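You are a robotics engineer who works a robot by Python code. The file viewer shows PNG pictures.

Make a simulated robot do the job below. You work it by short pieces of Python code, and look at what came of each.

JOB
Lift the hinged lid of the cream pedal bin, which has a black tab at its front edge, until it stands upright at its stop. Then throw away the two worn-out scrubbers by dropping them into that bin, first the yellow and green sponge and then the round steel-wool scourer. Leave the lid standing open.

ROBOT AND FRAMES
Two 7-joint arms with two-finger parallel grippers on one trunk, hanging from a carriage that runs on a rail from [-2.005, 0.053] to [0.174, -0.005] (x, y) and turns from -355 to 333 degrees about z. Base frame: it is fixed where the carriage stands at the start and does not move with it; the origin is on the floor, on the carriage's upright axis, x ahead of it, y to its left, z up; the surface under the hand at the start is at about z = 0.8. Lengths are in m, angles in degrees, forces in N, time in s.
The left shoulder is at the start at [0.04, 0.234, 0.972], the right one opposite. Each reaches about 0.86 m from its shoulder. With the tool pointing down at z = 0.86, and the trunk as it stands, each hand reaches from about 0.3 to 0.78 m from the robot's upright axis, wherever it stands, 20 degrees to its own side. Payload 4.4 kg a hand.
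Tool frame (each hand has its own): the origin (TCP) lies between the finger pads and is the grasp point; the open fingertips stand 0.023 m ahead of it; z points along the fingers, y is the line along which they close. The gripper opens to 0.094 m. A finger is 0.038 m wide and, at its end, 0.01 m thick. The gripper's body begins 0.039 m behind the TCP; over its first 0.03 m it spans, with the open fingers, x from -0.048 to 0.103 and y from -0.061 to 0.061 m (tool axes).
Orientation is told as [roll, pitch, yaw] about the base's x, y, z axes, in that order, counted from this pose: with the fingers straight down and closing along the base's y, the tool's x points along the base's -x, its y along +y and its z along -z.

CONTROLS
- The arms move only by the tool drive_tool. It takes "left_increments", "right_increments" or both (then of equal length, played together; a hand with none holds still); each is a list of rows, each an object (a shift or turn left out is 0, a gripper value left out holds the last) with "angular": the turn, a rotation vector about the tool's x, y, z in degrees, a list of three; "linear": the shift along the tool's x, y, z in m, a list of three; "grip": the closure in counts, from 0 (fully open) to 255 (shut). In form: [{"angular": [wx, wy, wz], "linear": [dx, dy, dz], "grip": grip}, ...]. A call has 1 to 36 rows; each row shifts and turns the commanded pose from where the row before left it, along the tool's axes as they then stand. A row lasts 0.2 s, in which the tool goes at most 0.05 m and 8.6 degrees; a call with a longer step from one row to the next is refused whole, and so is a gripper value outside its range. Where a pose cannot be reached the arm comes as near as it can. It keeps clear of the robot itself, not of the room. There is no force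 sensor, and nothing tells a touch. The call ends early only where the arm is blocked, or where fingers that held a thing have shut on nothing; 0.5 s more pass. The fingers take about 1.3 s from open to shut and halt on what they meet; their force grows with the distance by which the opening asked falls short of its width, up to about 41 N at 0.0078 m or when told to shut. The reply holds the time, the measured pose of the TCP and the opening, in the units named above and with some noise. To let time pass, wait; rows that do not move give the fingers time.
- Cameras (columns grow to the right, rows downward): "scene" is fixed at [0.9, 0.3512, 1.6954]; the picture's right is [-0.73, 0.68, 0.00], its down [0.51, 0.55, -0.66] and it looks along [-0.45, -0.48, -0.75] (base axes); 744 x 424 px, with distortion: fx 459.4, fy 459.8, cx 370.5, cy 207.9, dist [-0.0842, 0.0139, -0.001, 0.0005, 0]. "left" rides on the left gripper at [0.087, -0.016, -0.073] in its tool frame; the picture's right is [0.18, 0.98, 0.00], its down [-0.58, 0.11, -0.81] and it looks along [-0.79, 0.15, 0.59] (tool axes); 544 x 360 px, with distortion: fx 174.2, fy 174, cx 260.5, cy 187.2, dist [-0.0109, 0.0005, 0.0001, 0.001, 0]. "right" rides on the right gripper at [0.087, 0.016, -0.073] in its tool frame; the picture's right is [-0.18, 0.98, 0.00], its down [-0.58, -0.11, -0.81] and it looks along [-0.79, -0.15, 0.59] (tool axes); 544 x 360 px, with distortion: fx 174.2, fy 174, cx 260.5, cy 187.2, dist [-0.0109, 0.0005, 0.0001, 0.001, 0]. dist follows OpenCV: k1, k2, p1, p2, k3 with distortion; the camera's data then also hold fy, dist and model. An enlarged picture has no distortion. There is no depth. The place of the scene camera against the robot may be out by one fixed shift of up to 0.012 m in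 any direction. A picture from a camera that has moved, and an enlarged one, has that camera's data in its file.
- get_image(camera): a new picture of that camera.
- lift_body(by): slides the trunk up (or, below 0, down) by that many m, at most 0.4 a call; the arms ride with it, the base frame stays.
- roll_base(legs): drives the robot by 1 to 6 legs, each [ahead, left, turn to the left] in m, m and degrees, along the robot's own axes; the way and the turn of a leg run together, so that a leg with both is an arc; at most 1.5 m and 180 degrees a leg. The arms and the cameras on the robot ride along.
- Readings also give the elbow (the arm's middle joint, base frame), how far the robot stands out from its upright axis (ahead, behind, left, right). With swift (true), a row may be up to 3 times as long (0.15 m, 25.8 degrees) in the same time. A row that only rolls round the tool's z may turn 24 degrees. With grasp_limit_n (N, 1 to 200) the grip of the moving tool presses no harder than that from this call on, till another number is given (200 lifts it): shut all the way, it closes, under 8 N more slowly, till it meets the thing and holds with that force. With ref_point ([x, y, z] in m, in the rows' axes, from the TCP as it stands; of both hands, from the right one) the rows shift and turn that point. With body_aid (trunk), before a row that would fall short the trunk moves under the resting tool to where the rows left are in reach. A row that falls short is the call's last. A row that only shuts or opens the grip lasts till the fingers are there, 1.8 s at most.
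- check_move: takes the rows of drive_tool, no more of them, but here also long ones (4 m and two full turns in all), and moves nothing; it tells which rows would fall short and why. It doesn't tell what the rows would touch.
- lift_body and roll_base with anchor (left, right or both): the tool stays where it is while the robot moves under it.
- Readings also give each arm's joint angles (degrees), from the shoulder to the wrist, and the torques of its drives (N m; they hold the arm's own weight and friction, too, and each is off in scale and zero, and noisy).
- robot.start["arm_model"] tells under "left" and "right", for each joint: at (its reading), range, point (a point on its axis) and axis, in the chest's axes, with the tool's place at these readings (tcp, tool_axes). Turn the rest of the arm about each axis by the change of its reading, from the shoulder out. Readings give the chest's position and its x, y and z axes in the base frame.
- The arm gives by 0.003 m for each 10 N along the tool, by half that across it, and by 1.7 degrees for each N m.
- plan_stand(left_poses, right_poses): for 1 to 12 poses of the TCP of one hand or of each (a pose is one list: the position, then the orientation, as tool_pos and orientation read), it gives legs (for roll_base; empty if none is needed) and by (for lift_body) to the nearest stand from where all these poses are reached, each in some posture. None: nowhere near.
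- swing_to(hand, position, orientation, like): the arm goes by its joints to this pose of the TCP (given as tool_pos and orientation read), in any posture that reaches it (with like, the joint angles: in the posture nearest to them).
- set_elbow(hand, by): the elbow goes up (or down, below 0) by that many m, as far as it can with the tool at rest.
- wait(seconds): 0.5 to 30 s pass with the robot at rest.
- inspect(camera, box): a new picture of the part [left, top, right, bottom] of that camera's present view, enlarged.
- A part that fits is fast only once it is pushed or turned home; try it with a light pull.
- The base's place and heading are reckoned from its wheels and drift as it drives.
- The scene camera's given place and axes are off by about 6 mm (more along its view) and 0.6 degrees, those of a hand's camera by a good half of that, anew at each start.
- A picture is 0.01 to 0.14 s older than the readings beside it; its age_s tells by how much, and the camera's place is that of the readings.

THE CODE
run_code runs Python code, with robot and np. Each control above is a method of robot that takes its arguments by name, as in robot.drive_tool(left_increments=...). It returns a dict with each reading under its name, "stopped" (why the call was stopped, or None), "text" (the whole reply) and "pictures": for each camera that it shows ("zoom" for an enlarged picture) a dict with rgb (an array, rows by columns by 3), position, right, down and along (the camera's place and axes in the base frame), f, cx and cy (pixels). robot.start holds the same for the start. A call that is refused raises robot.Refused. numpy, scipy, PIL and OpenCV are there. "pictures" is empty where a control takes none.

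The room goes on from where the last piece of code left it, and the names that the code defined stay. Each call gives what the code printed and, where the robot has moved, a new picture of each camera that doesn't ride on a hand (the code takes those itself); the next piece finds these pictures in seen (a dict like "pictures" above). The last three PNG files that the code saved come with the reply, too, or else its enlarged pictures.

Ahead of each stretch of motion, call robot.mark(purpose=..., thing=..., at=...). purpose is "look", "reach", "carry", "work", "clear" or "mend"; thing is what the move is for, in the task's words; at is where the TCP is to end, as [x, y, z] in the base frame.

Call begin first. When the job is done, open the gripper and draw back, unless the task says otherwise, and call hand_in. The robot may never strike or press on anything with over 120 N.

Request:
begin()

```text
The code runs in /workdir/runs/start0.
time_s: 0.0
left_tool_pos: [0.4952, -0.0597, 1.0869]
left_orientation: [-0.1, 0.0, 0.0]
left_finger_gap: 0.0941
left_joint angles: [109.0, 1.7, -69.7, 70.8, 102.5, -115.2, 75.3]
left_joint torques: [22.7, 0.92, 7.29, 2.45, -0.22, -0.05, -0.47]
left_elbow: [0.3886, 0.2179, 1.1047]
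right_tool_pos: [0.3611, -0.4666, 1.0995]
right_orientation: [-0.1, -0.1, 0.1]
right_finger_gap: 0.0941
right_joint angles: [3.9, 121.7, 17.0, 101.8, 126.0, -101.5, 19.2]
right_joint torques: [7.43, 14.76, 6.98, -4.67, 0.21, 0.01, -0.15]
right_elbow: [0.0556, -0.5465, 1.1794]
trunk travel left (down, up): [-0.109, 0.661]
robot x, y, heading: [0.0042, 0.0011, -0.1]
stands out: [0.543, 0.094, 0.302, 0.628]
chest position: [0.0001, -0.0004, 0.9714]
chest axes: [[1.0, 0.0, 0.0], [0.0, 1.0, 0.0], [0.0, 0.0, 1.0]]
at 0 s; pictures: scene
```

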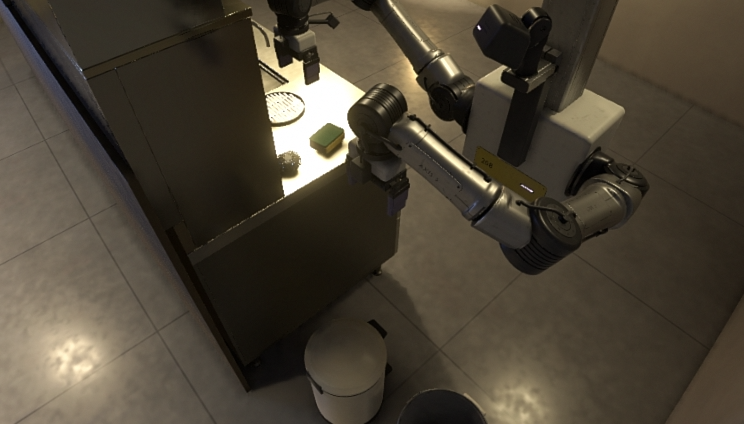

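```python
import json, cv2
from PIL import Image
print({k:(v if k not in('pictures',) else list(v.keys())) for k,v in robot.start.items()})
def save(p,name,scale=1,gamma=1.0):
    a=p['rgb'] if isinstance(p,dict) else p
    a=(255*(a/255.0)**gamma).astype(np.uint8)
    im=Image.fromarray(a)
    if scale!=1: im=im.resize((int(im.width*scale),int(im.height*scale)),Image.LANCZOS)
    im.save(name)
P0={}
for c in ['scene','left','right']:
    r=robot.get_image(camera=c); P0[c]=r['pictures'][c]
    print(c,{k:v for k,v in P0[c].items() if k!='rgb'})
    save(P0[c],c+'.png',2,0.7)
```

```text
{'stopped': None, 'text': 'time_s: 0.0\nleft_tool_pos: [0.4952, -0.0597, 1.0869]\nleft_orientation: [-0.1, 0.0, 0.0]\nleft_finger_gap: 0.0941\nleft_joint angles: [109.0, 1.7, -69.7, 70.8, 102.5, -115.2, 75.3]\nleft_joint torques: [22.7, 0.92, 7.29, 2.45, -0.22, -0.05, -0.47]\nleft_elbow: [0.3886, 0.2179, 1.1047]\nright_tool_pos: [0.3611, -0.4666, 1.0995]\nright_orientation: [-0.1, -0.1, 0.1]\nright_finger_gap: 0.0941\nright_joint angles: [3.9, 121.7, 17.0, 101.8, 126.0, -101.5, 19.2]\nright_joint torques: [7.43, 14.76, 6.98, -4.67, 0.21, 0.01, -0.15]\nright_elbow: [0.0556, -0.5465, 1.1794]\ntrunk travel left (down, up): [-0.109, 0.661]\nrobot x, y, heading: [0.0042, 0.0011, -0.1]\nstands out: [0.543, 0.094, 0.302, 0.628]\nchest position: [0.0001, -0.0004, 0.9714]\nchest axes: [[1.0, 0.0, 0.0], [0.0, 1.0, 0.0], [0.0, 0.0, 1.0]]', 'time_s': 0.0, 'left_tool_pos': [0.4952, -0.0597, 1.0869], 'left_orientation': [-0.1, 0.0, 0.0], 'left_finger_gap': 0.0941, 'left_joint angles': [109.0, 1.7, -69.7, 70.8, 102.5, -115.2, 75.3], 'left_joint torques': [22.7, 0.92, 7.29, 2.45, -0.22, -0.05, -0.47], 'left_elbow': [0.3886, 0.2179, 1.1047], 'right_tool_pos': [0.3611, -0.4666, 1.0995], 'right_orientation':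 [-0.1, -0.1, 0.1], 'right_finger_gap': 0.0941, 'right_joint angles': [3.9, 121.7, 17.0, 101.8, 126.0, -101.5, 19.2], 'right_joint torques': [7.43, 14.76, 6.98, -4.67, 0.21, 0.01, -0.15], 'right_elbow': [0.0556, -0.5465, 1.1794], 'trunk travel left (down, up)': [-0.109, 0.661], 'robot x, y, heading': [0.0042, 0.0011, -0.1], 'stands out': [0.543, 0.094, 0.302, 0.628], 'chest position': [0.0001, -0.0004, 0.9714], 'chest axes': [[1.0, 0.0, 0.0], [0.0, 1.0, 0.0], [0.0, 0.0, 1.0]], 'pictures': ['scene', 'right', 'left'], 'arm_model': {'left': {'at': [108.99, 1.73, -69.73, 70.81, 102.55, -115.17, 75.33], 'range': [[-66.0, 170.0], [-23.0, 147.0], [-147.0, 147.0], [2.0, 144.0], [-164.0, 164.0], [-115.0, 115.0], [-172.0, 172.0]], 'point': [[0.04, 0.1614, 0.0], [0.04, 0.2344, 0.0], [0.1462, 0.2378, 0.0366], [0.3913, 0.2164, 0.1323], [0.444, 0.1357, 0.1828], [0.4948, -0.0581, 0.2768], [0.4948, -0.0581, 0.2218]], 'axis': [[0.0, -1.0, 0.0], [-0.3254, 0.0, 0.9456], [-0.9452, -0.0303, -0.3252], [0.3151, -0.3462, -0.8836], [-0.2295, 0.8756, -0.425], [-0.9673, -0.2535, 0.0002], [0.0003, -0.0002, 1.0]], 'slides': [False, False, False, False, False, False, False], 'tcp': [0.4947, -0.0581, 0.1148], 'tool_axes': [[-1.0, -0.0002, 0.0003], [-0.0002, 1.0, 0.0002], [-0.0003, 0.0002, -1.0]]}, 'right': {'at': [3.85, 121.71, 17.03, 101.78, 126.01, -101.51, 19.22], 'range': [[-66.0, 170.0], [-23.0, 147.0], [-147.0, 147.0], [2.0, 144.0], [-164.0, 164.0], [-115.0, 115.0], [-172.0, 172.0]], 'point': [[0.04, -0.1614, 0.0], [0.04, -0.2343, 0.0], [0.036, -0.3299, 0.0589], [0.0561, -0.5481, 0.2062], [0.1573, -0.5394, 0.245], [0.362, -0.4676, 0.2891], [0.362, -0.4677, 0.2341]], 'axis': [[0.0, -1.0, 0.0], [-0.9977, 0.0, -0.0672], [-0.0353, -0.8507, 0.5244], [-0.3468, 0.5026, 0.7919], [0.9248, 0.3243, 0.1992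], [0.3307, -0.9438, 0.0014], [0.0001, -0.0014, -1.0]], 'slides': [False, False, False, False, False, False, False], 'tcp': [0.362, -0.4679, 0.1271], 'tool_axes': [[-1.0, -0.0015, -0.0001], [-0.0015, 1.0, -0.0014], [0.0001, -0.0014, -1.0]]}}}
scene {'position': array([0.9   , 0.3512, 1.6954]), 'right': array([-0.7288,  0.6847,  0.    ]), 'down': array([ 0.5122,  0.5452, -0.6636]), 'along': array([-0.4544, -0.4836, -0.7481]), 'f': 459.4, 'cx': 370.5, 'cy': 207.9, 'fy': 459.8, 'dist': array([-0.0842,  0.0139, -0.001 ,  0.0005,  0.    ]), 'model': 'radial', 'age_s': 0.031}
left {'position': array([ 0.4051, -0.0752,  1.1604]), 'right': array([-0.1852,  0.9827,  0.0017]), 'down': array([0.581 , 0.1081, 0.8067]), 'along': array([ 0.7925,  0.1504, -0.591 ]), 'f': 174.2, 'cx': 260.5, 'cy': 187.2, 'fy': 174.0, 'dist': array([-0.0109,  0.0005,  0.0001,  0.001 ,  0.    ]), 'model': 'radial', 'age_s': 0.041}
right {'position': array([ 0.2753, -0.4512,  1.1717]), 'right': array([ 0.1829,  0.9832, -0.0014]), 'down': array([ 0.5807, -0.1069,  0.807 ]), 'along': array([ 0.7933, -0.1484, -0.5905]), 'f': 174.2, 'cx': 260.5, 'cy': 187.2, 'fy': 174.0, 'dist': array([-0.0109,  0.0005,  0.0001,  0.001 ,  0.    ]), 'model': 'radial', 'age_s': 0.021}
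at 0 s; pictures: scene.png, left.png, right.png
```

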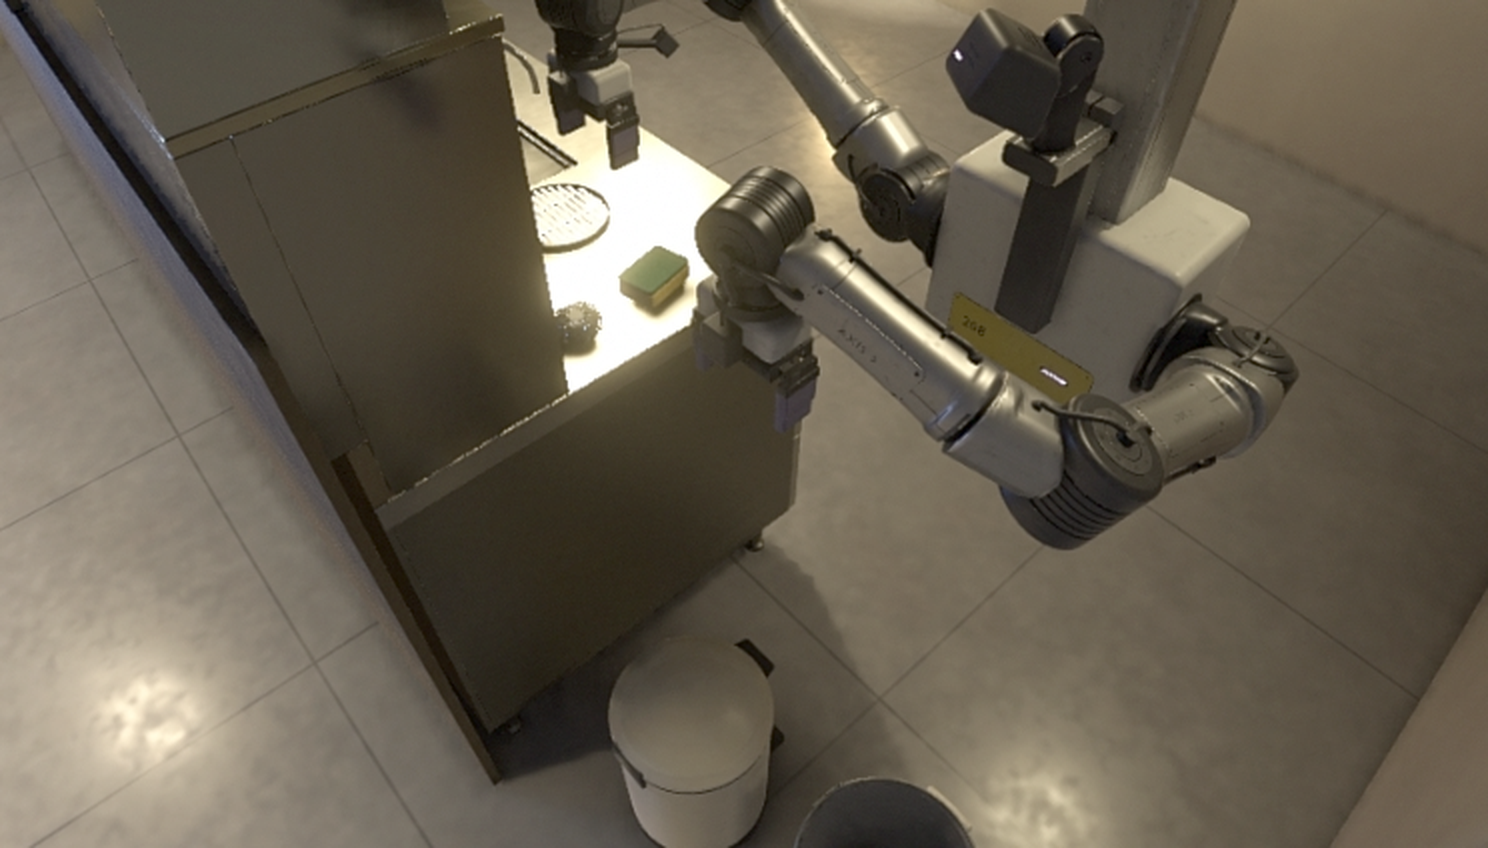

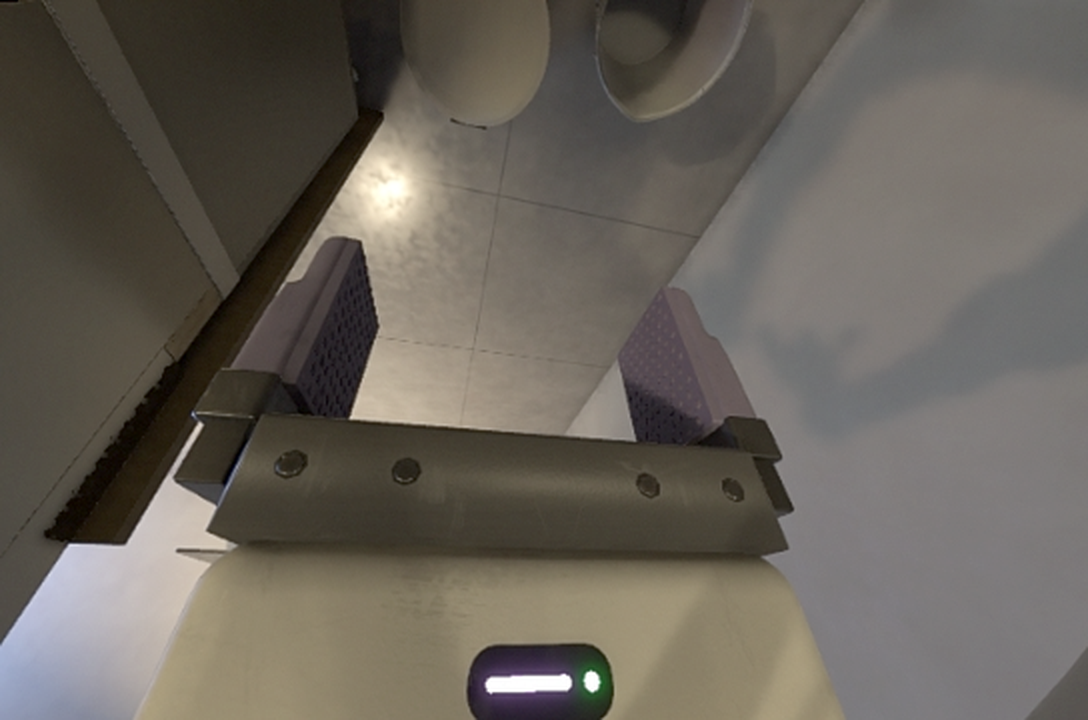

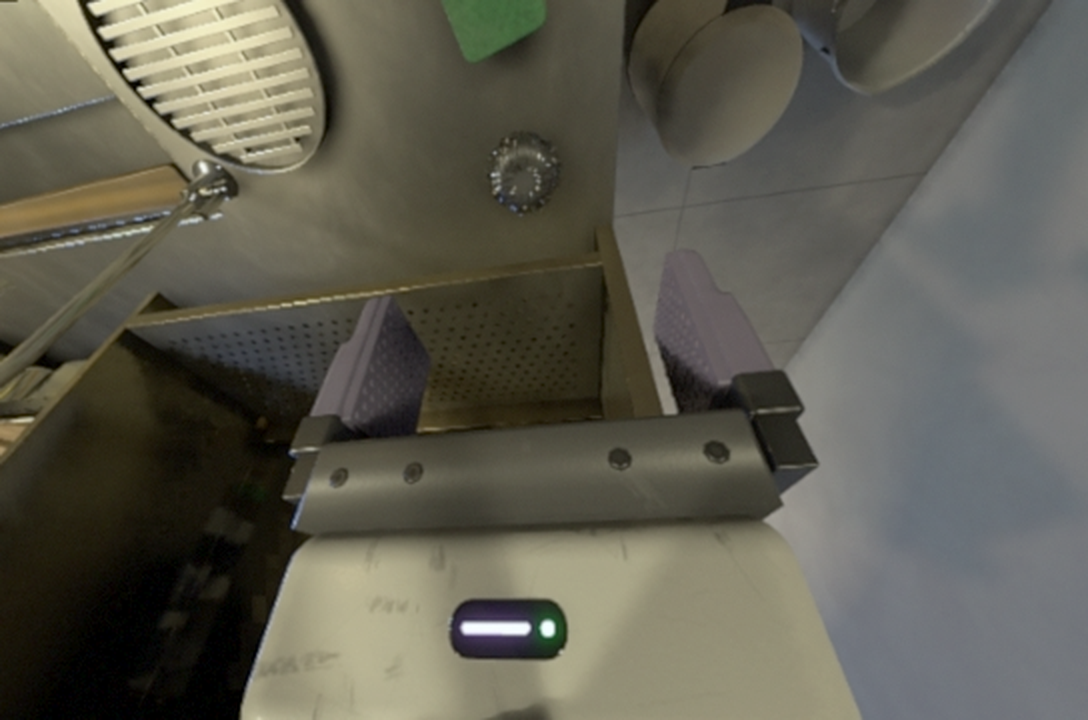

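```python
Z={}
def zoom(c,box,name,gamma=0.7):
    r=robot.inspect(camera=c,box=box); p=r['pictures']['zoom']; Z[name]=p
    save(p,name+'.png',1,gamma); print(name,p['rgb'].shape,{k:v for k,v in p.items() if k!='rgb'})
    return p
zoom('scene',[280,300,420,424],'sbin',0.55)
zoom('scene',[260,100,370,200],'scr',1.0)
zoom('right',[300,0,420,100],'rbin',0.6)
```

```text
sbin (423, 744, 3) {'position': array([0.9   , 0.3512, 1.6954]), 'right': array([-0.7288,  0.6847,  0.    ]), 'down': array([ 0.5122,  0.5452, -0.6636]), 'along': array([-0.4544, -0.4836, -0.7481]), 'f': 1511.8, 'cx': 441.5, 'cy': -304.4, 'age_s': 0.031}
scr (423, 744, 3) {'position': array([0.9   , 0.3512, 1.6954]), 'right': array([-0.7288,  0.6847,  0.    ]), 'down': array([ 0.5122,  0.5452, -0.6636]), 'along': array([-0.4544, -0.4836, -0.7481]), 'f': 1928.0, 'cx': 607.0, 'cy': 456.3, 'age_s': 0.031}
rbin (358, 544, 3) {'position': array([ 0.2753, -0.4512,  1.1717]), 'right': array([ 0.1829,  0.9832, -0.0014]), 'down': array([ 0.5807, -0.1069,  0.807 ]), 'along': array([ 0.7933, -0.1484, -0.5905]), 'f': 603.4, 'cx': -77.3, 'cy': 661.4, 'age_s': 0.021}
at 0 s; pictures: sbin.png, scr.png, rbin.png
```

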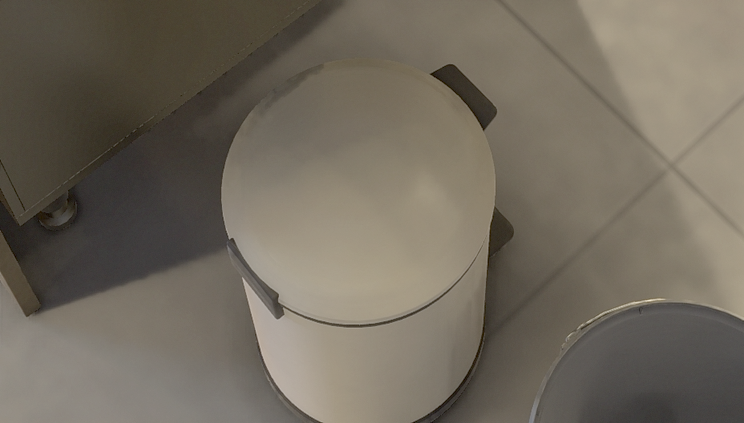

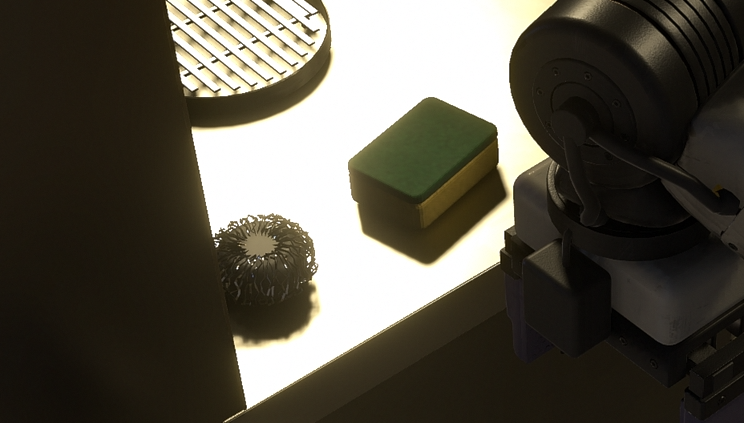

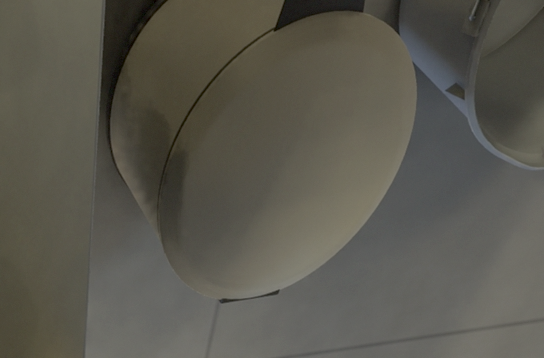

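```python
zoom('left',[190,0,290,75],'lbin',0.55)
zoom('right',[210,0,310,120],'rscr',0.8)
zoom('scene',[355,308,400,345],'stab',0.5)
```

```text
lbin (358, 544, 3) {'position': array([ 0.4051, -0.0752,  1.1604]), 'right': array([-0.1852,  0.9827,  0.0017]), 'down': array([0.581 , 0.1081, 0.8067]), 'along': array([ 0.7925,  0.1504, -0.591 ]), 'f': 807.0, 'cx': 369.5, 'cy': 881.0, 'age_s': 0.041}
rscr (358, 544, 3) {'position': array([ 0.2753, -0.4512,  1.1717]), 'right': array([ 0.1829,  0.9832, -0.0014]), 'down': array([ 0.5807, -0.1069,  0.807 ]), 'along': array([ 0.7933, -0.1484, -0.5905]), 'f': 509.0, 'cx': 274.2, 'cy': 555.3, 'age_s': 0.021}
stab (423, 744, 3) {'position': array([0.9   , 0.3512, 1.6954]), 'right': array([-0.7288,  0.6847,  0.    ]), 'down': array([ 0.5122,  0.5452, -0.6636]), 'along': array([-0.4544, -0.4836, -0.7481]), 'f': 5168.9, 'cx': 292.8, 'cy': -1130.9, 'age_s': 0.031}
at 0 s; pictures: lbin.png, rscr.png, stab.png
```

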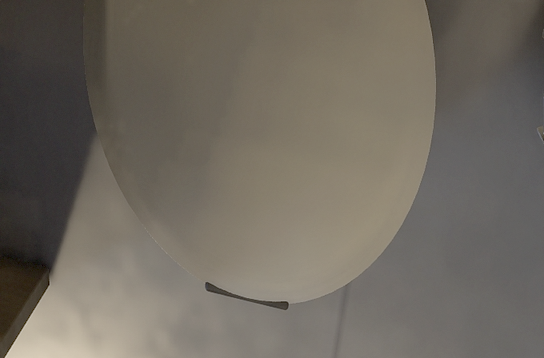

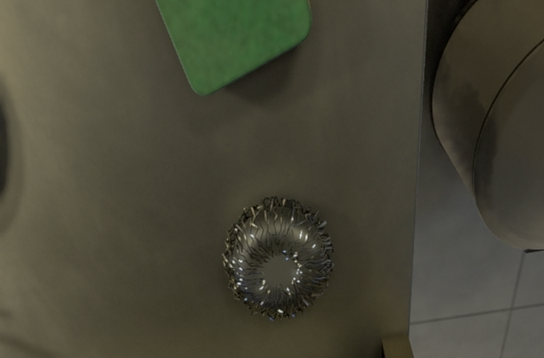

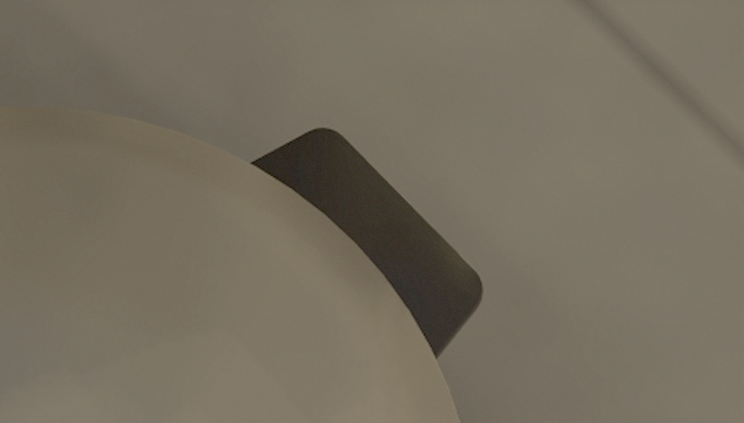

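```python
def ray(p,u,v):
    if 'dist' in p and p.get('dist') is not None:
        K=np.array([[p['f'],0,p['cx']],[0,p.get('fy',p['f']),p['cy']],[0,0,1]])
        x,y=cv2.undistortPoints(np.array([[[u,v]]],float),K,np.array(p['dist'],float))[0,0]
    else:
        x=(u-p['cx'])/p['f']; y=(v-p['cy'])/p['f']
    d=np.array(p['along'])+x*np.array(p['right'])+y*np.array(p['down'])
    return np.array(p['position'],float),d/np.linalg.norm(d)
def tri(*rays):
    A=np.zeros((3,3));b=np.zeros(3)
    for o,d in rays:
        M=np.eye(3)-np.outer(d,d);A+=M;b+=M@o
    x=np.linalg.solve(A,b)
    return x.round(4),[round(float(np.linalg.norm(np.cross(x-o,d))),4) for o,d in rays]
def onz(p,u,v,z):
    o,d=ray(p,u,v); return (o+d*(z-o[2])/d[2]).round(4)
def proj(p,X):
    X=np.atleast_2d(X)-np.array(p['position'])
    c=np.stack([X@np.array(p['right']),X@np.array(p['down']),X@np.array(p['along'])],1)
    if 'dist' in p and p.get('dist') is not None:
        K=np.array([[p['f'],0,p['cx']],[0,p.get('fy',p['f']),p['cy']],[0,0,1]])
        return cv2.projectPoints(c,np.zeros(3),np.zeros(3),K,np.array(p['dist'],float))[0][:,0]
    return np.stack([p['cx']+p['f']*c[:,0]/c[:,2],p['cy']+p['f']*c[:,1]/c[:,2]],1)
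print('hinge -y end',tri(ray(Z['sbin'],230,242),ray(Z['lbin'],207,286),ray(Z['rbin'],220,301)))
print('hinge +y end',tri(ray(Z['sbin'],276,296),ray(Z['lbin'],288,305),ray(Z['rbin'],279,292)))
print('tab root -y',tri(ray(Z['stab'],251,163),ray(Z['rbin'],275,29)))
print('tab root +y',tri(ray(Z['stab'],437,357),ray(Z['rbin'],363,12)))
print('scourer top',tri(ray(Z['scr'],260,244),ray(Z['rscr'],279,272)))
print('sponge corner',tri(ray(Z['scr'],349,163),ray(Z['rscr'],198,95)))
print('sponge corner',tri(ray(Z['scr'],419,199),ray(Z['rscr'],310,33)))
print('panel foot',tri(ray(Z['sbin'],40,308),ray(Z['lbin'],49,268)))
print('panel foot',tri(ray(Z['sbin'],27,316),ray(Z['lbin'],50,284)))
print(onz(Z['sbin'],27,316,0),onz(Z['lbin'],50,284,0))
```

```text
hinge -y end (array([ 0.6733, -0.1579,  0.3762]), [0.0035, 0.003, 0.003])
hinge +y end (array([ 0.6736, -0.0916,  0.38  ]), [0.0042, 0.0033, 0.0032])
tab root -y (array([ 0.4374, -0.1556,  0.379 ]), [0.0017, 0.0017])
tab root +y (array([ 0.4401, -0.0798,  0.3779]), [0.0009, 0.0009])
scourer top (array([ 0.4237, -0.4785,  0.8514]), [0.0039, 0.0039])
sponge corner (array([ 0.3347, -0.5005,  0.8558]), [0.0024, 0.0024])
sponge corner (array([ 0.3228, -0.4446,  0.8529]), [0.0003, 0.0003])
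panel foot (array([ 0.8111, -0.3838,  0.0109]), [0.0014, 0.0014])
panel foot (array([ 0.8263, -0.3841,  0.0148]), [0.0018, 0.0018])
[ 0.8263 -0.3925  0.    ] [ 0.8308 -0.3863  0.    ]
at 0 s; pictures: none, as the robot has not moved
```

```python
zoom('scene',[170,0,420,260],'sc1',0.6)
zoom('scene',[380,370,500,424],'sbucket',0.5)
zoom('right',[230,90,380,240],'rpanel',0.7)
```

```text
sc1 (423, 744, 3) {'position': array([0.9   , 0.3512, 1.6954]), 'right': array([-0.7288,  0.6847,  0.    ]), 'down': array([ 0.5122,  0.5452, -0.6636]), 'along': array([-0.4544, -0.4836, -0.7481]), 'f': 726.8, 'cx': 496.0, 'cy': 339.2, 'age_s': 0.031}
sbucket (423, 744, 3) {'position': array([0.9   , 0.3512, 1.6954]), 'right': array([-0.7288,  0.6847,  0.    ]), 'down': array([ 0.5122,  0.5452, -0.6636]), 'along': array([-0.4544, -0.4836, -0.7481]), 'f': 2772.9, 'cx': -58.0, 'cy': -952.3, 'age_s': 0.031}
rpanel (358, 544, 3) {'position': array([ 0.2753, -0.4512,  1.1717]), 'right': array([ 0.1829,  0.9832, -0.0014]), 'down': array([ 0.5807, -0.1069,  0.807 ]), 'along': array([ 0.7933, -0.1484, -0.5905]), 'f': 413.2, 'cx': 165.7, 'cy': 232.4, 'age_s': 0.021}
at 0 s; pictures: sc1.png, sbucket.png, rpanel.png
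```

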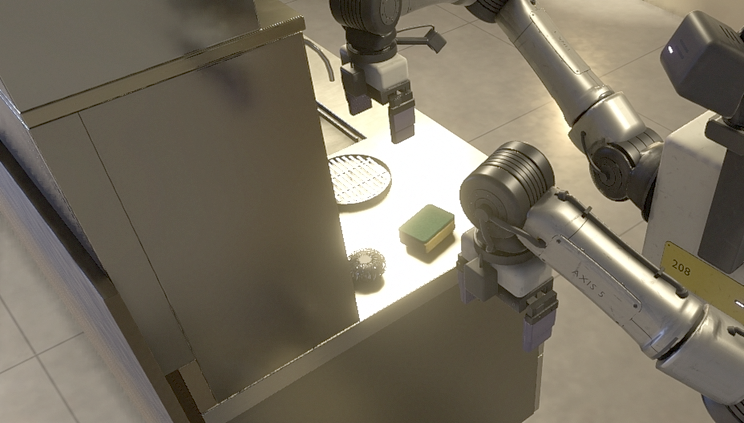

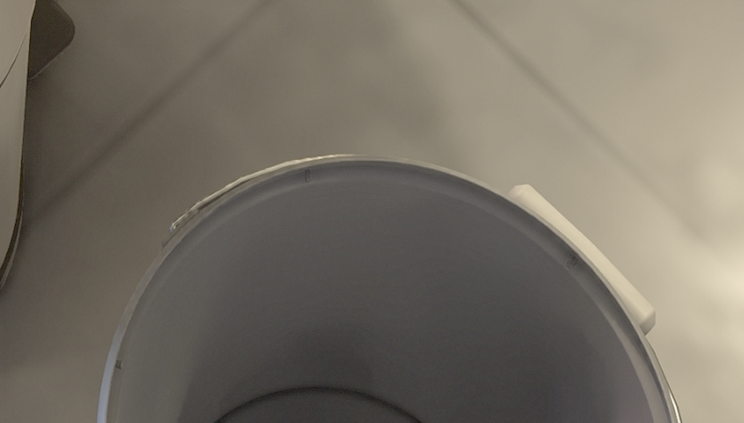

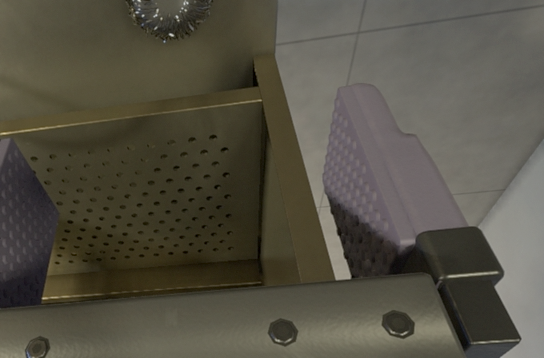

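```python
print('panel front foot outer',tri(ray(Z['scr'],246,409),ray(Z['rpanel'],275,55)))
for z in (0.80,0.81,0.82):
    print(z,'edge',onz(Z['scr'],246,409,z),onz(Z['scr'],500,263,z),onz(Z['rscr'],428,0,z),onz(Z['rscr'],409,334,z))
    print('  front edge',onz(Z['sc1'],420,108,z),onz(Z['sc1'],480,155,z))
    print('  sponge foot',onz(Z['scr'],421,229,z),onz(Z['scr'],498,162,z),onz(Z['scr'],352,198,z))
for z in (0.845,0.85,0.855):
    print(z,'sponge top',[onz(Z['scr'],u,v,z) for u,v in [(345,163),(420,200),(500,128),(428,94)]])
    print('   right cam',[onz(Z['rscr'],u,v,z) for u,v in [(196,98),(312,36),(155,0),(310,0)]])
def onplane(p,u,v,ax,val):
    o,d=ray(p,u,v); return (o+d*(val-o[ax])/d[ax]).round(4)
print('panel top front',onplane(Z['sc1'],303,33,1,-0.39),onplane(Z['sc1'],303,17,1,-0.39))
print('shelf',onplane(Z['rpanel'],260,98,0,0.51),onplane(Z['rpanel'],258,87,0,0.51))
# bucket
for z in (0.26,0.3,0.34):
    print(z,[onz(Z['sbucket'],u,v,z) for u,v in [(98,420),(160,250),(350,155),(570,240),(680,420)]])
    print('   L',[onz(P0['left'],u/2,v/2,z) for u,v in [(596,30),(610,95),(640,121),(710,85),(752,5)]])
```

```text
panel front foot outer (array([ 0.5019, -0.3943,  0.8184]), [0.0039, 0.0039])
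0.8 edge [ 0.4956 -0.4137  0.8   ] [ 0.2887 -0.4059  0.8   ] [ 0.3296 -0.3842  0.8   ] [ 0.5079 -0.3887  0.8   ]
  front edge [-0.0023 -0.8637  0.8   ] [ 0.0227 -0.6321  0.8   ]
  sponge foot [ 0.3059 -0.4694  0.8   ] [ 0.2198 -0.4871  0.8   ] [ 0.3205 -0.5279  0.8   ]
0.81 edge [ 0.5001 -0.4052  0.81  ] [ 0.2955 -0.3974  0.81  ] [ 0.3282 -0.386   0.81  ] [ 0.5016 -0.3903  0.81  ]
  front edge [ 0.0078 -0.8501  0.81  ] [ 0.0325 -0.6211  0.81  ]
  sponge foot [ 0.3125 -0.4603  0.81  ] [ 0.2274 -0.4777  0.81  ] [ 0.327  -0.5181  0.81  ]
0.82 edge [ 0.5047 -0.3966  0.82  ] [ 0.3024 -0.3889  0.82  ] [ 0.3267 -0.3878  0.82  ] [ 0.4954 -0.392   0.82  ]
  front edge [ 0.0179 -0.8366  0.82  ] [ 0.0423 -0.6101  0.82  ]
  sponge foot [ 0.3191 -0.4511  0.82  ] [ 0.235  -0.4683  0.82  ] [ 0.3334 -0.5083  0.82  ]
0.845 sponge top [array([ 0.3306, -0.5155,  0.845 ]), array([ 0.3178, -0.451 ,  0.845 ]), array([ 0.2289, -0.4715,  0.845 ]), array([ 0.2411, -0.535 ,  0.845 ])]
   right cam [array([ 0.3358, -0.5017,  0.845 ]), array([ 0.3248, -0.4434,  0.845 ]), array([ 0.3013, -0.5094,  0.845 ]), array([ 0.3136, -0.4429,  0.845 ])]
0.85 sponge top [array([ 0.334 , -0.5104,  0.85  ]), array([ 0.3212, -0.4463,  0.85  ]), array([ 0.2329, -0.4667,  0.85  ]), array([ 0.245 , -0.5298,  0.85  ])]
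   right cam [array([ 0.3349, -0.501 ,  0.85  ]), array([ 0.3241, -0.4435,  0.85  ]), array([ 0.3009, -0.5085,  0.85  ]), array([ 0.3131, -0.443 ,  0.85  ])]
0.855 sponge top [array([ 0.3373, -0.5053,  0.855 ]), array([ 0.3246, -0.4416,  0.855 ]), array([ 0.2368, -0.4619,  0.855 ]), array([ 0.2489, -0.5245,  0.855 ])]
   right cam [array([ 0.3339, -0.5002,  0.855 ]), array([ 0.3233, -0.4437,  0.855 ]), array([ 0.3005, -0.5076,  0.855 ]), array([ 0.3125, -0.4432,  0.855 ])]
panel top front [ 0.5053 -0.39    1.3074] [ 0.5013 -0.39    1.3245]
shelf [ 0.51   -0.411   0.8618] [ 0.51   -0.4106  0.8457]
0.26 [array([0.5774, 0.1175, 0.26  ]), array([0.4987, 0.0832, 0.26  ]), array([0.394 , 0.1172, 0.26  ]), array([0.3455, 0.2205, 0.26  ]), array([0.3735, 0.3091, 0.26  ])]
   L [array([0.5154, 0.0891, 0.26  ]), array([0.6043, 0.1531, 0.26  ]), array([0.6361, 0.2359, 0.26  ]), array([0.5496, 0.3488, 0.26  ]), array([0.4309, 0.3529, 0.26  ])]
0.3 [array([0.5864, 0.124 , 0.3   ]), array([0.5099, 0.0907, 0.3   ]), array([0.4081, 0.1237, 0.3   ]), array([0.361 , 0.2241, 0.3   ]), array([0.3881, 0.3103, 0.3   ])]
   L [array([0.5105, 0.0818, 0.3   ]), array([0.5955, 0.1429, 0.3   ]), array([0.6258, 0.2221, 0.3   ]), array([0.5432, 0.33  , 0.3   ]), array([0.4297, 0.3338, 0.3   ])]
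0.34 [array([0.5954, 0.1305, 0.34  ]), array([0.521 , 0.0982, 0.34  ]), array([0.4222, 0.1303, 0.34  ]), array([0.3764, 0.2278, 0.34  ]), array([0.4028, 0.3115, 0.34  ])]
   L [array([0.5056, 0.0745, 0.34  ]), array([0.5866, 0.1328, 0.34  ]), array([0.6156, 0.2083, 0.34  ]), array([0.5368, 0.3111, 0.34  ]), array([0.4286, 0.3148, 0.34  ])]
at 0 s; pictures: none, as the robot has not moved
```

```python
zoom('scene',[298,358,358,402],'shinge',0.5)
zoom('left',[215,45,255,72],'lhinge',0.5)
zoom('right',[345,0,400,36],'rtab',0.5)
```

```text
shinge (423, 744, 3) {'position': array([0.9   , 0.3512, 1.6954]), 'right': array([-0.7288,  0.6847,  0.    ]), 'down': array([ 0.5122,  0.5452, -0.6636]), 'along': array([-0.4544, -0.4836, -0.7481]), 'f': 4215.4, 'cx': 768.9, 'cy': -1390.0, 'age_s': 0.031}
lhinge (358, 544, 3) {'position': array([ 0.4051, -0.0752,  1.1604]), 'right': array([-0.1852,  0.9827,  0.0017]), 'down': array([0.581 , 0.1081, 0.8067]), 'along': array([ 0.7925,  0.1504, -0.591 ]), 'f': 2256.6, 'cx': 606.7, 'cy': 1859.3, 'age_s': 0.041}
rtab (358, 544, 3) {'position': array([ 0.2753, -0.4512,  1.1717]), 'right': array([ 0.1829,  0.9832, -0.0014]), 'down': array([ 0.5807, -0.1069,  0.807 ]), 'along': array([ 0.7933, -0.1484, -0.5905]), 'f': 1651.0, 'cx': -802.5, 'cy': 1806.7, 'age_s': 0.021}
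at 0 s; pictures: shinge.png, lhinge.png, rtab.png
```

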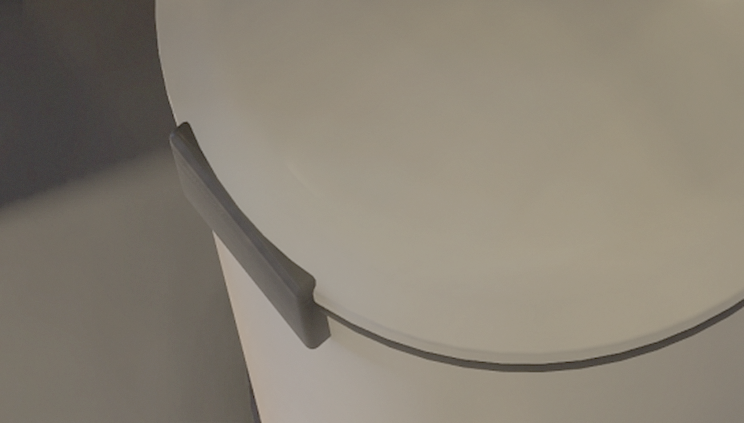

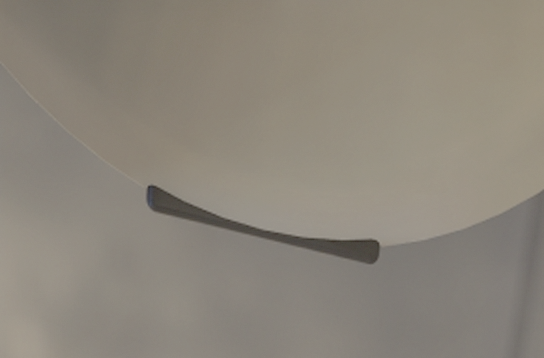

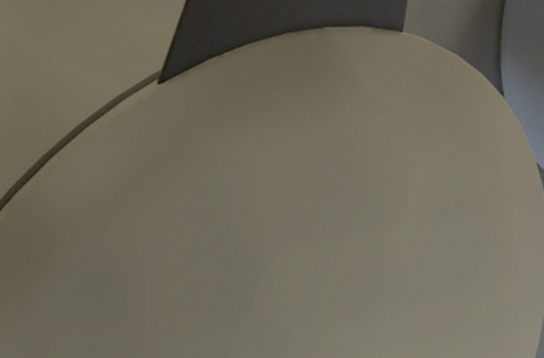

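```python
from scipy.optimize import least_squares
from scipy.spatial.transform import Rotation as Rot, Slerp
def circ(pts):
    pts=np.array(pts)[:,:2]
    s=least_squares(lambda c:np.linalg.norm(pts-c[:2],axis=1)-c[2],[*pts.mean(0),0.1]); return s.x.round(4),np.abs(s.fun).max().round(4)
for z in (0.37,0.38):
    print(z,'scene',circ([onz(Z['sbin'],u,v,z) for u,v in [(221,195),(232,140),(280,85),(360,58),(430,74),(483,129),(496,190),(480,250),(430,303),(355,324),(300,314)]]))
    print(z,'left',circ([onz(Z['lbin'],u,v,z) for u,v in [(83,20),(95,130),(150,235),(205,282),(290,303),(350,280),(410,208),(436,100),(425,5)]]))
    print(z,'right',circ([onz(Z['rbin'],u,v,z) for u,v in [(275,29),(363,12),(400,35),(416,90),(385,185),(320,262),(240,299),(175,270),(159,210),(185,122),(230,63)]]))
    print('  tab',[onz(Z['stab'],u,v,z) for u,v in [(251,163),(327,121),(491,287),(437,357)]])
    print('  hinge top L',[onz(Z['lhinge'],u,v,z) for u,v in [(147,207),(378,264)]],'S',[onz(Z['shinge'],u,v,z) for u,v in [(170,136),(302,298)]])
print('hinge block',onplane(Z['shinge'],302,298,0,0.675),onplane(Z['shinge'],311,349,0,0.675))
AM=robot.start['arm_model']
R0=np.diag([-1.,1,-1])
def R_of(o): return Rot.from_euler('xyz',o,degrees=True).as_matrix()@R0
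def o_of(R): return Rot.from_matrix(R@R0.T).as_euler('xyz',degrees=True)
def fk(h,q,chest=np.array([0,0,0.9714]),head=0):
    m=AM[h]; R=np.eye(3); t=np.zeros(3); pts=[]
    for i in range(7):
        a=np.array(m['axis'][i]);a/=np.linalg.norm(a);p=np.array(m['point'][i])
        pts.append(R@p+t)
        Ri=Rot.from_rotvec(a*np.radians(q[i]-m['at'][i])).as_matrix()
        t=t+R@(p-Ri@p); R=R@Ri
    C=Rot.from_euler('z',head,degrees=True).as_matrix()
    return C@(R@np.array(m['tcp'])+t)+chest, C@R@np.array(m['tool_axes']).T, np.array(pts)@C.T+chest
print(fk('left',AM['left']['at']))
```

```text
0.37 scene (array([ 0.5564, -0.1245,  0.1256]), np.float64(0.0008))
0.37 left (array([ 0.5527, -0.1242,  0.1236]), np.float64(0.0007))
0.37 right (array([ 0.5547, -0.1177,  0.1219]), np.float64(0.002))
  tab [array([ 0.4357, -0.1601,  0.37  ]), array([ 0.4112, -0.1549,  0.37  ]), array([ 0.4129, -0.0874,  0.37  ]), array([ 0.4381, -0.0829,  0.37  ])]
  hinge top L [array([ 0.6758, -0.1614,  0.37  ]), array([ 0.6777, -0.0926,  0.37  ])] S [array([ 0.6781, -0.1631,  0.37  ]), array([ 0.6796, -0.0948,  0.37  ])]
0.38 scene (array([ 0.559 , -0.1209,  0.1247]), np.float64(0.0008))
0.38 left (array([ 0.5508, -0.1236,  0.1221]), np.float64(0.0008))
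0.38 right (array([ 0.5512, -0.1218,  0.1204]), np.float64(0.002))
  tab [array([ 0.4392, -0.1562,  0.38  ]), array([ 0.4149, -0.1511,  0.38  ]), array([ 0.4166, -0.0841,  0.38  ]), array([ 0.4416, -0.0796,  0.38  ])]
  hinge top L [array([ 0.6724, -0.1603,  0.38  ]), array([ 0.6742, -0.0924,  0.38  ])] S [array([ 0.6798, -0.1592,  0.38  ]), array([ 0.6813, -0.0914,  0.38  ])]
hinge block [ 0.675  -0.1041  0.3422] [ 0.675  -0.1059  0.2929]
(array([ 0.4947, -0.0581,  1.0862]), array([[-1.e+00, -2.e-04, -3.e-04],
       [-2.e-04,  1.e+00,  2.e-04],
       [ 3.e-04,  2.e-04, -1.e+00]]), array([[ 0.04  ,  0.1614,  0.9714],
       [ 0.04  ,  0.2344,  0.9714],
       [ 0.1462,  0.2378,  1.008 ],
       [ 0.3913,  0.2164,  1.1037],
       [ 0.444 ,  0.1357,  1.1542],
       [ 0.4948, -0.0581,  1.2482],
       [ 0.4948, -0.0581,  1.1932]]))
at 0 s; pictures: none, as the robot has not moved
```

```python
def Rz(a): return Rot.from_euler('z',a,degrees=True).as_matrix()
def Ry(a): return Rot.from_euler('y',a,degrees=True).as_matrix()
def Rx(a): return Rot.from_euler('x',a,degrees=True).as_matrix()
YAW=-1.5
H=np.array([0.672,-0.126,0.372])
def lidpose(th,side=1,back=0.0,pitch=0.0,up=0.004,rad=0.269):
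    # side=+1: camera on the +y side
    z=np.array([1.,0,0]); x=np.array([0,side,0.]); y=np.cross(z,x)
    B=Rz(YAW)@Ry(th)
    R=B@Ry(pitch)@np.stack([x,y,z],1)
    return H+B@np.array([-rad-back,0,up]),R
def pl(p,R): return [*map(float,p),*map(float,o_of(R))]
rp=[[0.285,-0.484,0.845,0,0,13],[0.424,-0.478,0.845,0,0,0],[0.54,-0.125,0.44,0,0,0]]
for side in (1,-1):
    lp=[pl(*lidpose(t,side,b,0.5)) for t,b in [(0,0.06),(0,0),(30,0),(60,0),(90,0),(102,0),(100,0.06)]]
    r=robot.plan_stand(left_poses=lp,right_poses=rp); print(side,r['text'])
def rows_between(poses,grips=None):
    rows=[]
    for i in range(1,len(poses)):
        (p0,Ra),(p1,Rb)=poses[i-1],poses[i]
        row={'linear':[float(v) for v in Ra.T@(p1-p0)],'angular':[float(v) for v in Rot.from_matrix(Ra.T@Rb).as_rotvec(degrees=True)]}
        if grips is not None and grips[i-1] is not None: row['grip']=int(grips[i-1])
        rows.append(row)
    return rows
S=robot.start
def cur(h,s=None):
    s=s or S
    return np.array(s[h+'_tool_pos']),R_of(s[h+'_orientation'])
for side in (1,-1):
    r=robot.check_move(left_increments=rows_between([cur('left'),lidpose(45,side,0.06),lidpose(20,side,0.06)]))
    print(r)
```

```text
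1 legs: [[0.1499, -0.0039, 0.0], [0.0, 0.0, -30.0]]
by: -0.1
-1 legs: [[0.1005, -0.0026, 0.0], [0.0, 0.0, -15.0]]
by: -0.1
{'stopped': None, 'text': 'every row is in reach', 'every row is in reach': '', 'pictures': {}}
{'stopped': None, 'text': 'every row is in reach', 'every row is in reach': '', 'pictures': {}}
at 0 s; pictures: scene
```

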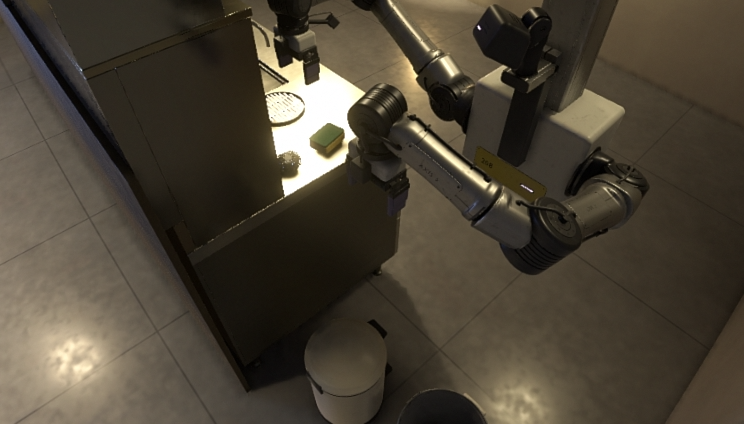

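```python
def rodr(a,t):
    K=np.array([[0,-a[2],a[1]],[a[2],0,-a[0]],[-a[1],a[0],0]]); return np.eye(3)+np.sin(t)*K+(1-np.cos(t))*K@K
MD={h:dict(ax=np.array(AM[h]['axis'])/np.linalg.norm(AM[h]['axis'],axis=1)[:,None],pt=np.array(AM[h]['point']),at=np.radians(AM[h]['at']),rg=np.radians(AM[h]['range']),tcp=np.array(AM[h]['tcp']),T=np.array(AM[h]['tool_axes']).T) for h in AM}
def fkJ(h,q,st):
    m=MD[h]; R=Rz(st[3]); t=np.array(st[:3],float); pts=[];axs=[]
    for i in range(7):
        p=m['pt'][i]; pts.append(R@p+t); axs.append(R@m['ax'][i])
        Ri=rodr(m['ax'][i],q[i]-m['at'][i]); t=t+R@(p-Ri@p); R=R@Ri
    P=R@m['tcp']+t; pts=np.array(pts);axs=np.array(axs)
    return P,R@m['T'],pts,np.vstack([np.cross(axs,P-pts).T,axs.T])
def ik(h,q,p,R,st,center=0.0,it=60):
    m=MD[h]; q=q.copy(); mid=m['rg'].mean(1); half=(m['rg'][:,1]-m['rg'][:,0])/2
    for k in range(it):
        P,Rc,pts,J=fkJ(h,q,st)
        e=np.r_[p-P,0.3*Rot.from_matrix(R@Rc.T).as_rotvec()]; J=J*np.r_[1,1,1,.3,.3,.3][:,None]
        if np.linalg.norm(e)<1e-4 and (center==0 or k>25): break
        free=np.ones(7)
        for _ in range(3):
            Jf=J*free
            Ji=Jf.T@np.linalg.inv(Jf@Jf.T+1e-4*np.eye(6)); dq=Ji@e
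            if center and k<22: dq+=(np.eye(7)-Ji@Jf)@(-center*free*((q-mid)/half)**7)
            bad=((q+dq>m['rg'][:,1])&(q>=m['rg'][:,1]-1e-6))|((q+dq<m['rg'][:,0])&(q<=m['rg'][:,0]+1e-6))
            if not (bad&(free>0)).any(): break
            free[bad]=0
        s=np.abs(dq).max()
        if s>0.2:dq*=0.2/s
        q=np.clip(q+dq,m['rg'][:,0],m['rg'][:,1])
    return q,np.linalg.norm(e),pts
def interp(a,b,n):
    sl=Slerp([0,1],Rot.from_matrix([a[1],b[1]]))
    return [(a[0]+(b[0]-a[0])*t,sl(t).as_matrix()) for t in np.linspace(0,1,n+1)[1:]]
np.set_printoptions(suppress=True,precision=3,linewidth=160)
def sim(h,q,poses,st,every=4,center=0.0):
    for i,(p,R) in enumerate(poses):
        q,e,pts=ik(h,q,p,R,st,center)
        if i%every==every-1 or i==len(poses)-1: print(i,p,'err %.3f'%e,np.degrees(q).round(0),'elb',pts[3])
    return q
for st in ([0.10,-0.003,0.871,-15],[0.05,0,0.871,-25]):
  for side in (1,-1):
    print(st,side)
    q=MD['left']['at'].copy(); a=fkJ('left',q,st)[:2]
    poses=interp(a,lidpose(0,side,0.07),20)+interp(lidpose(0,side,0.07),lidpose(0,side),4)+[lidpose(t,side) for t in np.linspace(5,100,20)]+interp(lidpose(100,side),lidpose(100,side,0.06),4)
    sim('left',q,poses,st,center=0.05)
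```

```text
[0.1, -0.003, 0.871, -15] 1
3 [ 0.517 -0.173  0.864] err 0.000 [ 121.    3. -101.   96.  107.  -92.   76.] elb [0.51  0.121 1.062]
7 [ 0.471 -0.159  0.742] err 0.000 [ 119.   -7. -113.  111.   91.  -90.   87.] elb [0.498 0.055 1.036]
11 [ 0.425 -0.145  0.62 ] err 0.000 [ 101.  -20. -125.  113.   71. -105.   96.] elb [ 0.486 -0.024  0.921]
15 [ 0.379 -0.131  0.498] err 0.048 [  78.  -23. -142.  104.   47. -115.   89.] elb [ 0.471 -0.03   0.778]
19 [ 0.333 -0.117  0.376] err 0.000 [  13.    1. -100.   75.  -71. -108.   19.] elb [0.271 0.171 0.505]
23 [ 0.403 -0.119  0.376] err 0.000 [  5.   2. -76.  75. -85. -88.  16.] elb [0.234 0.189 0.498]
27 [ 0.421 -0.119  0.468] err 0.000 [ -2.   3. -62. 104. -68. -80. -15.] elb [0.197 0.202 0.495]
31 [ 0.469 -0.121  0.548] err 0.000 [  1.  -7. -49. 117. -46. -91. -43.] elb [0.208 0.139 0.503]
35 [ 0.541 -0.123  0.607] err 0.000 [  16.  -16.  -33.  113.  -28. -111.  -58.] elb [0.289 0.064 0.538]
39 [ 0.629 -0.125  0.638] err 0.031 [  33.  -23.  -12.   91.  -21. -115.  -66.] elb [0.365 0.011 0.601]
43 [ 0.723 -0.127  0.636] err 0.017 [  61.  -23.   13.   47.  -20. -115.  -68.] elb [ 0.47  -0.004  0.727]
47 [ 0.733 -0.128  0.695] err 0.027 [  72.  -23.   21.   36.  -25. -115.  -68.] elb [ 0.493 -0.006  0.79 ]
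[0.1, -0.003, 0.871, -15] -1
3 [ 0.517 -0.173  0.864] err 0.000 [112.  15. -90. 107.  94. -79. 110.] elb [0.547 0.186 1.012]
7 [ 0.471 -0.159  0.742] err 0.000 [ 96.  13. -96. 129.  52. -86. 152.] elb [0.571 0.171 0.908]
11 [ 0.425 -0.145  0.62 ] err 0.000 [  48.   11.  -91.  130.  -11. -109.  144.] elb [0.479 0.18  0.622]
15 [ 0.379 -0.131  0.498] err 0.000 [  4.  10. -76. 111. -67. -81. 150.] elb [0.238 0.236 0.498]
19 [ 0.333 -0.117  0.376] err 0.158 [ -4.  13. -78.  87. -86. -92. 172.] elb [0.146 0.268 0.503]
23 [ 0.403 -0.119  0.376] err 0.128 [ -4.   9. -67.  88. -82. -81. 172.] elb [0.145 0.237 0.5  ]
27 [ 0.421 -0.119  0.468] err 0.000 [-12.  -4. -51. 104. -76. -67. 161.] elb [0.128 0.179 0.503]
31 [ 0.469 -0.121  0.548] err 0.000 [ -5. -12. -44. 117. -50. -85. 131.] elb [0.167 0.117 0.509]
35 [ 0.541 -0.123  0.607] err 0.000 [  15.  -18.  -31.  113.  -30. -110.  120.] elb [0.279 0.056 0.539]
39 [ 0.629 -0.125  0.638] err 0.031 [  33.  -23.  -12.   91.  -21. -115.  114.] elb [0.365 0.011 0.601]
43 [ 0.723 -0.127  0.636] err 0.017 [  61.  -23.   13.   47.  -20. -115.  112.] elb [ 0.47  -0.004  0.727]
47 [ 0.733 -0.128  0.695] err 0.027 [  72.  -23.   21.   36.  -25. -115.  112.] elb [ 0.493 -0.006  0.79 ]
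[0.05, 0, 0.871, -25] 1
3 [ 0.446 -0.233  0.864] err 0.000 [ 121.    5. -102.   95.  108.  -93.   74.] elb [0.479 0.058 1.061]
7 [ 0.418 -0.204  0.742] err 0.000 [ 118.   -4. -115.  109.   92.  -90.   85.] elb [0.466 0.006 1.034]
11 [ 0.389 -0.175  0.62 ] err 0.000 [ 103.  -15. -128.  113.   74. -102.   95.] elb [ 0.451 -0.063  0.932]
15 [ 0.361 -0.146  0.498] err 0.010 [  81.  -23. -146.  103.   57. -115.   95.] elb [ 0.416 -0.091  0.794]
19 [ 0.333 -0.117  0.376] err 0.078 [  44.  -14. -147.   63.    7. -115.   62.] elb [ 0.349 -0.001  0.596]
23 [ 0.403 -0.119  0.376] err 0.045 [  52.  -10. -147.   70.    9. -115.   63.] elb [0.4   0.009 0.625]
27 [ 0.421 -0.119  0.468] err 0.000 [  76.   -7. -144.  106.   31. -115.   72.] elb [ 0.476 -0.012  0.754]
31 [ 0.469 -0.121  0.548] err 0.000 [  85.   11. -126.  119.   35. -101.   54.] elb [0.54  0.082 0.821]
35 [ 0.541 -0.123  0.607] err 0.000 [  89.   26. -110.  114.   53.  -85.   29.] elb [0.56  0.171 0.856]
39 [ 0.629 -0.125  0.638] err 0.000 [  88.   30. -100.   93.   78.  -79.   -1.] elb [0.561 0.195 0.856]
43 [ 0.723 -0.127  0.636] err 0.000 [ 85.  20. -94.  52.  98. -88. -34.] elb [0.554 0.13  0.837]
47 [ 0.733 -0.128  0.695] err 0.000 [ 90.  19. -95.  50. 101. -93. -35.] elb [0.554 0.124 0.871]
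[0.05, 0, 0.871, -25] -1
3 [ 0.446 -0.233  0.864] err 0.000 [113.  16. -91. 107.  94. -80. 110.] elb [0.524 0.117 1.014]
7 [ 0.418 -0.204  0.742] err 0.000 [ 97.  16. -98. 128.  52. -87. 151.] elb [0.549 0.109 0.912]
11 [ 0.389 -0.175  0.62 ] err 0.000 [  50.   16.  -90.  130.  -10. -110.  145.] elb [0.472 0.141 0.635]
15 [ 0.361 -0.146  0.498] err 0.000 [  4.  12. -69. 112. -66. -83. 151.] elb [0.243 0.224 0.501]
19 [ 0.333 -0.117  0.376] err 0.161 [ -8.  14. -64.  90. -85. -90. 172.] elb [0.129 0.266 0.506]
23 [ 0.403 -0.119  0.376] err 0.088 [-12.   1. -43.  91. -90. -67. 172.] elb [0.187 0.219 0.496]
27 [ 0.421 -0.119  0.468] err 0.000 [-13.  -6. -37. 106. -75. -63. 159.] elb [0.106 0.168 0.505]
31 [ 0.469 -0.121  0.548] err 0.000 [ -2. -10. -32. 119. -47. -85. 130.] elb [0.165 0.113 0.505]
35 [ 0.541 -0.123  0.607] err 0.000 [  18.  -15.  -18.  114.  -30. -109.  117.] elb [0.267 0.041 0.538]
39 [ 0.629 -0.125  0.638] err 0.014 [  38.  -23.    7.   92.  -31. -115.  103.] elb [ 0.34  -0.034  0.617]
43 [ 0.723 -0.127  0.636] err 0.000 [  64.  -20.   37.   53.  -42. -114.  100.] elb [ 0.439 -0.047  0.738]
47 [ 0.733 -0.128  0.695] err 0.000 [  74.  -23.   50.   50.  -55. -114.   96.] elb [ 0.447 -0.063  0.792]
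at 0 s; pictures: none, as the robot has not moved
```

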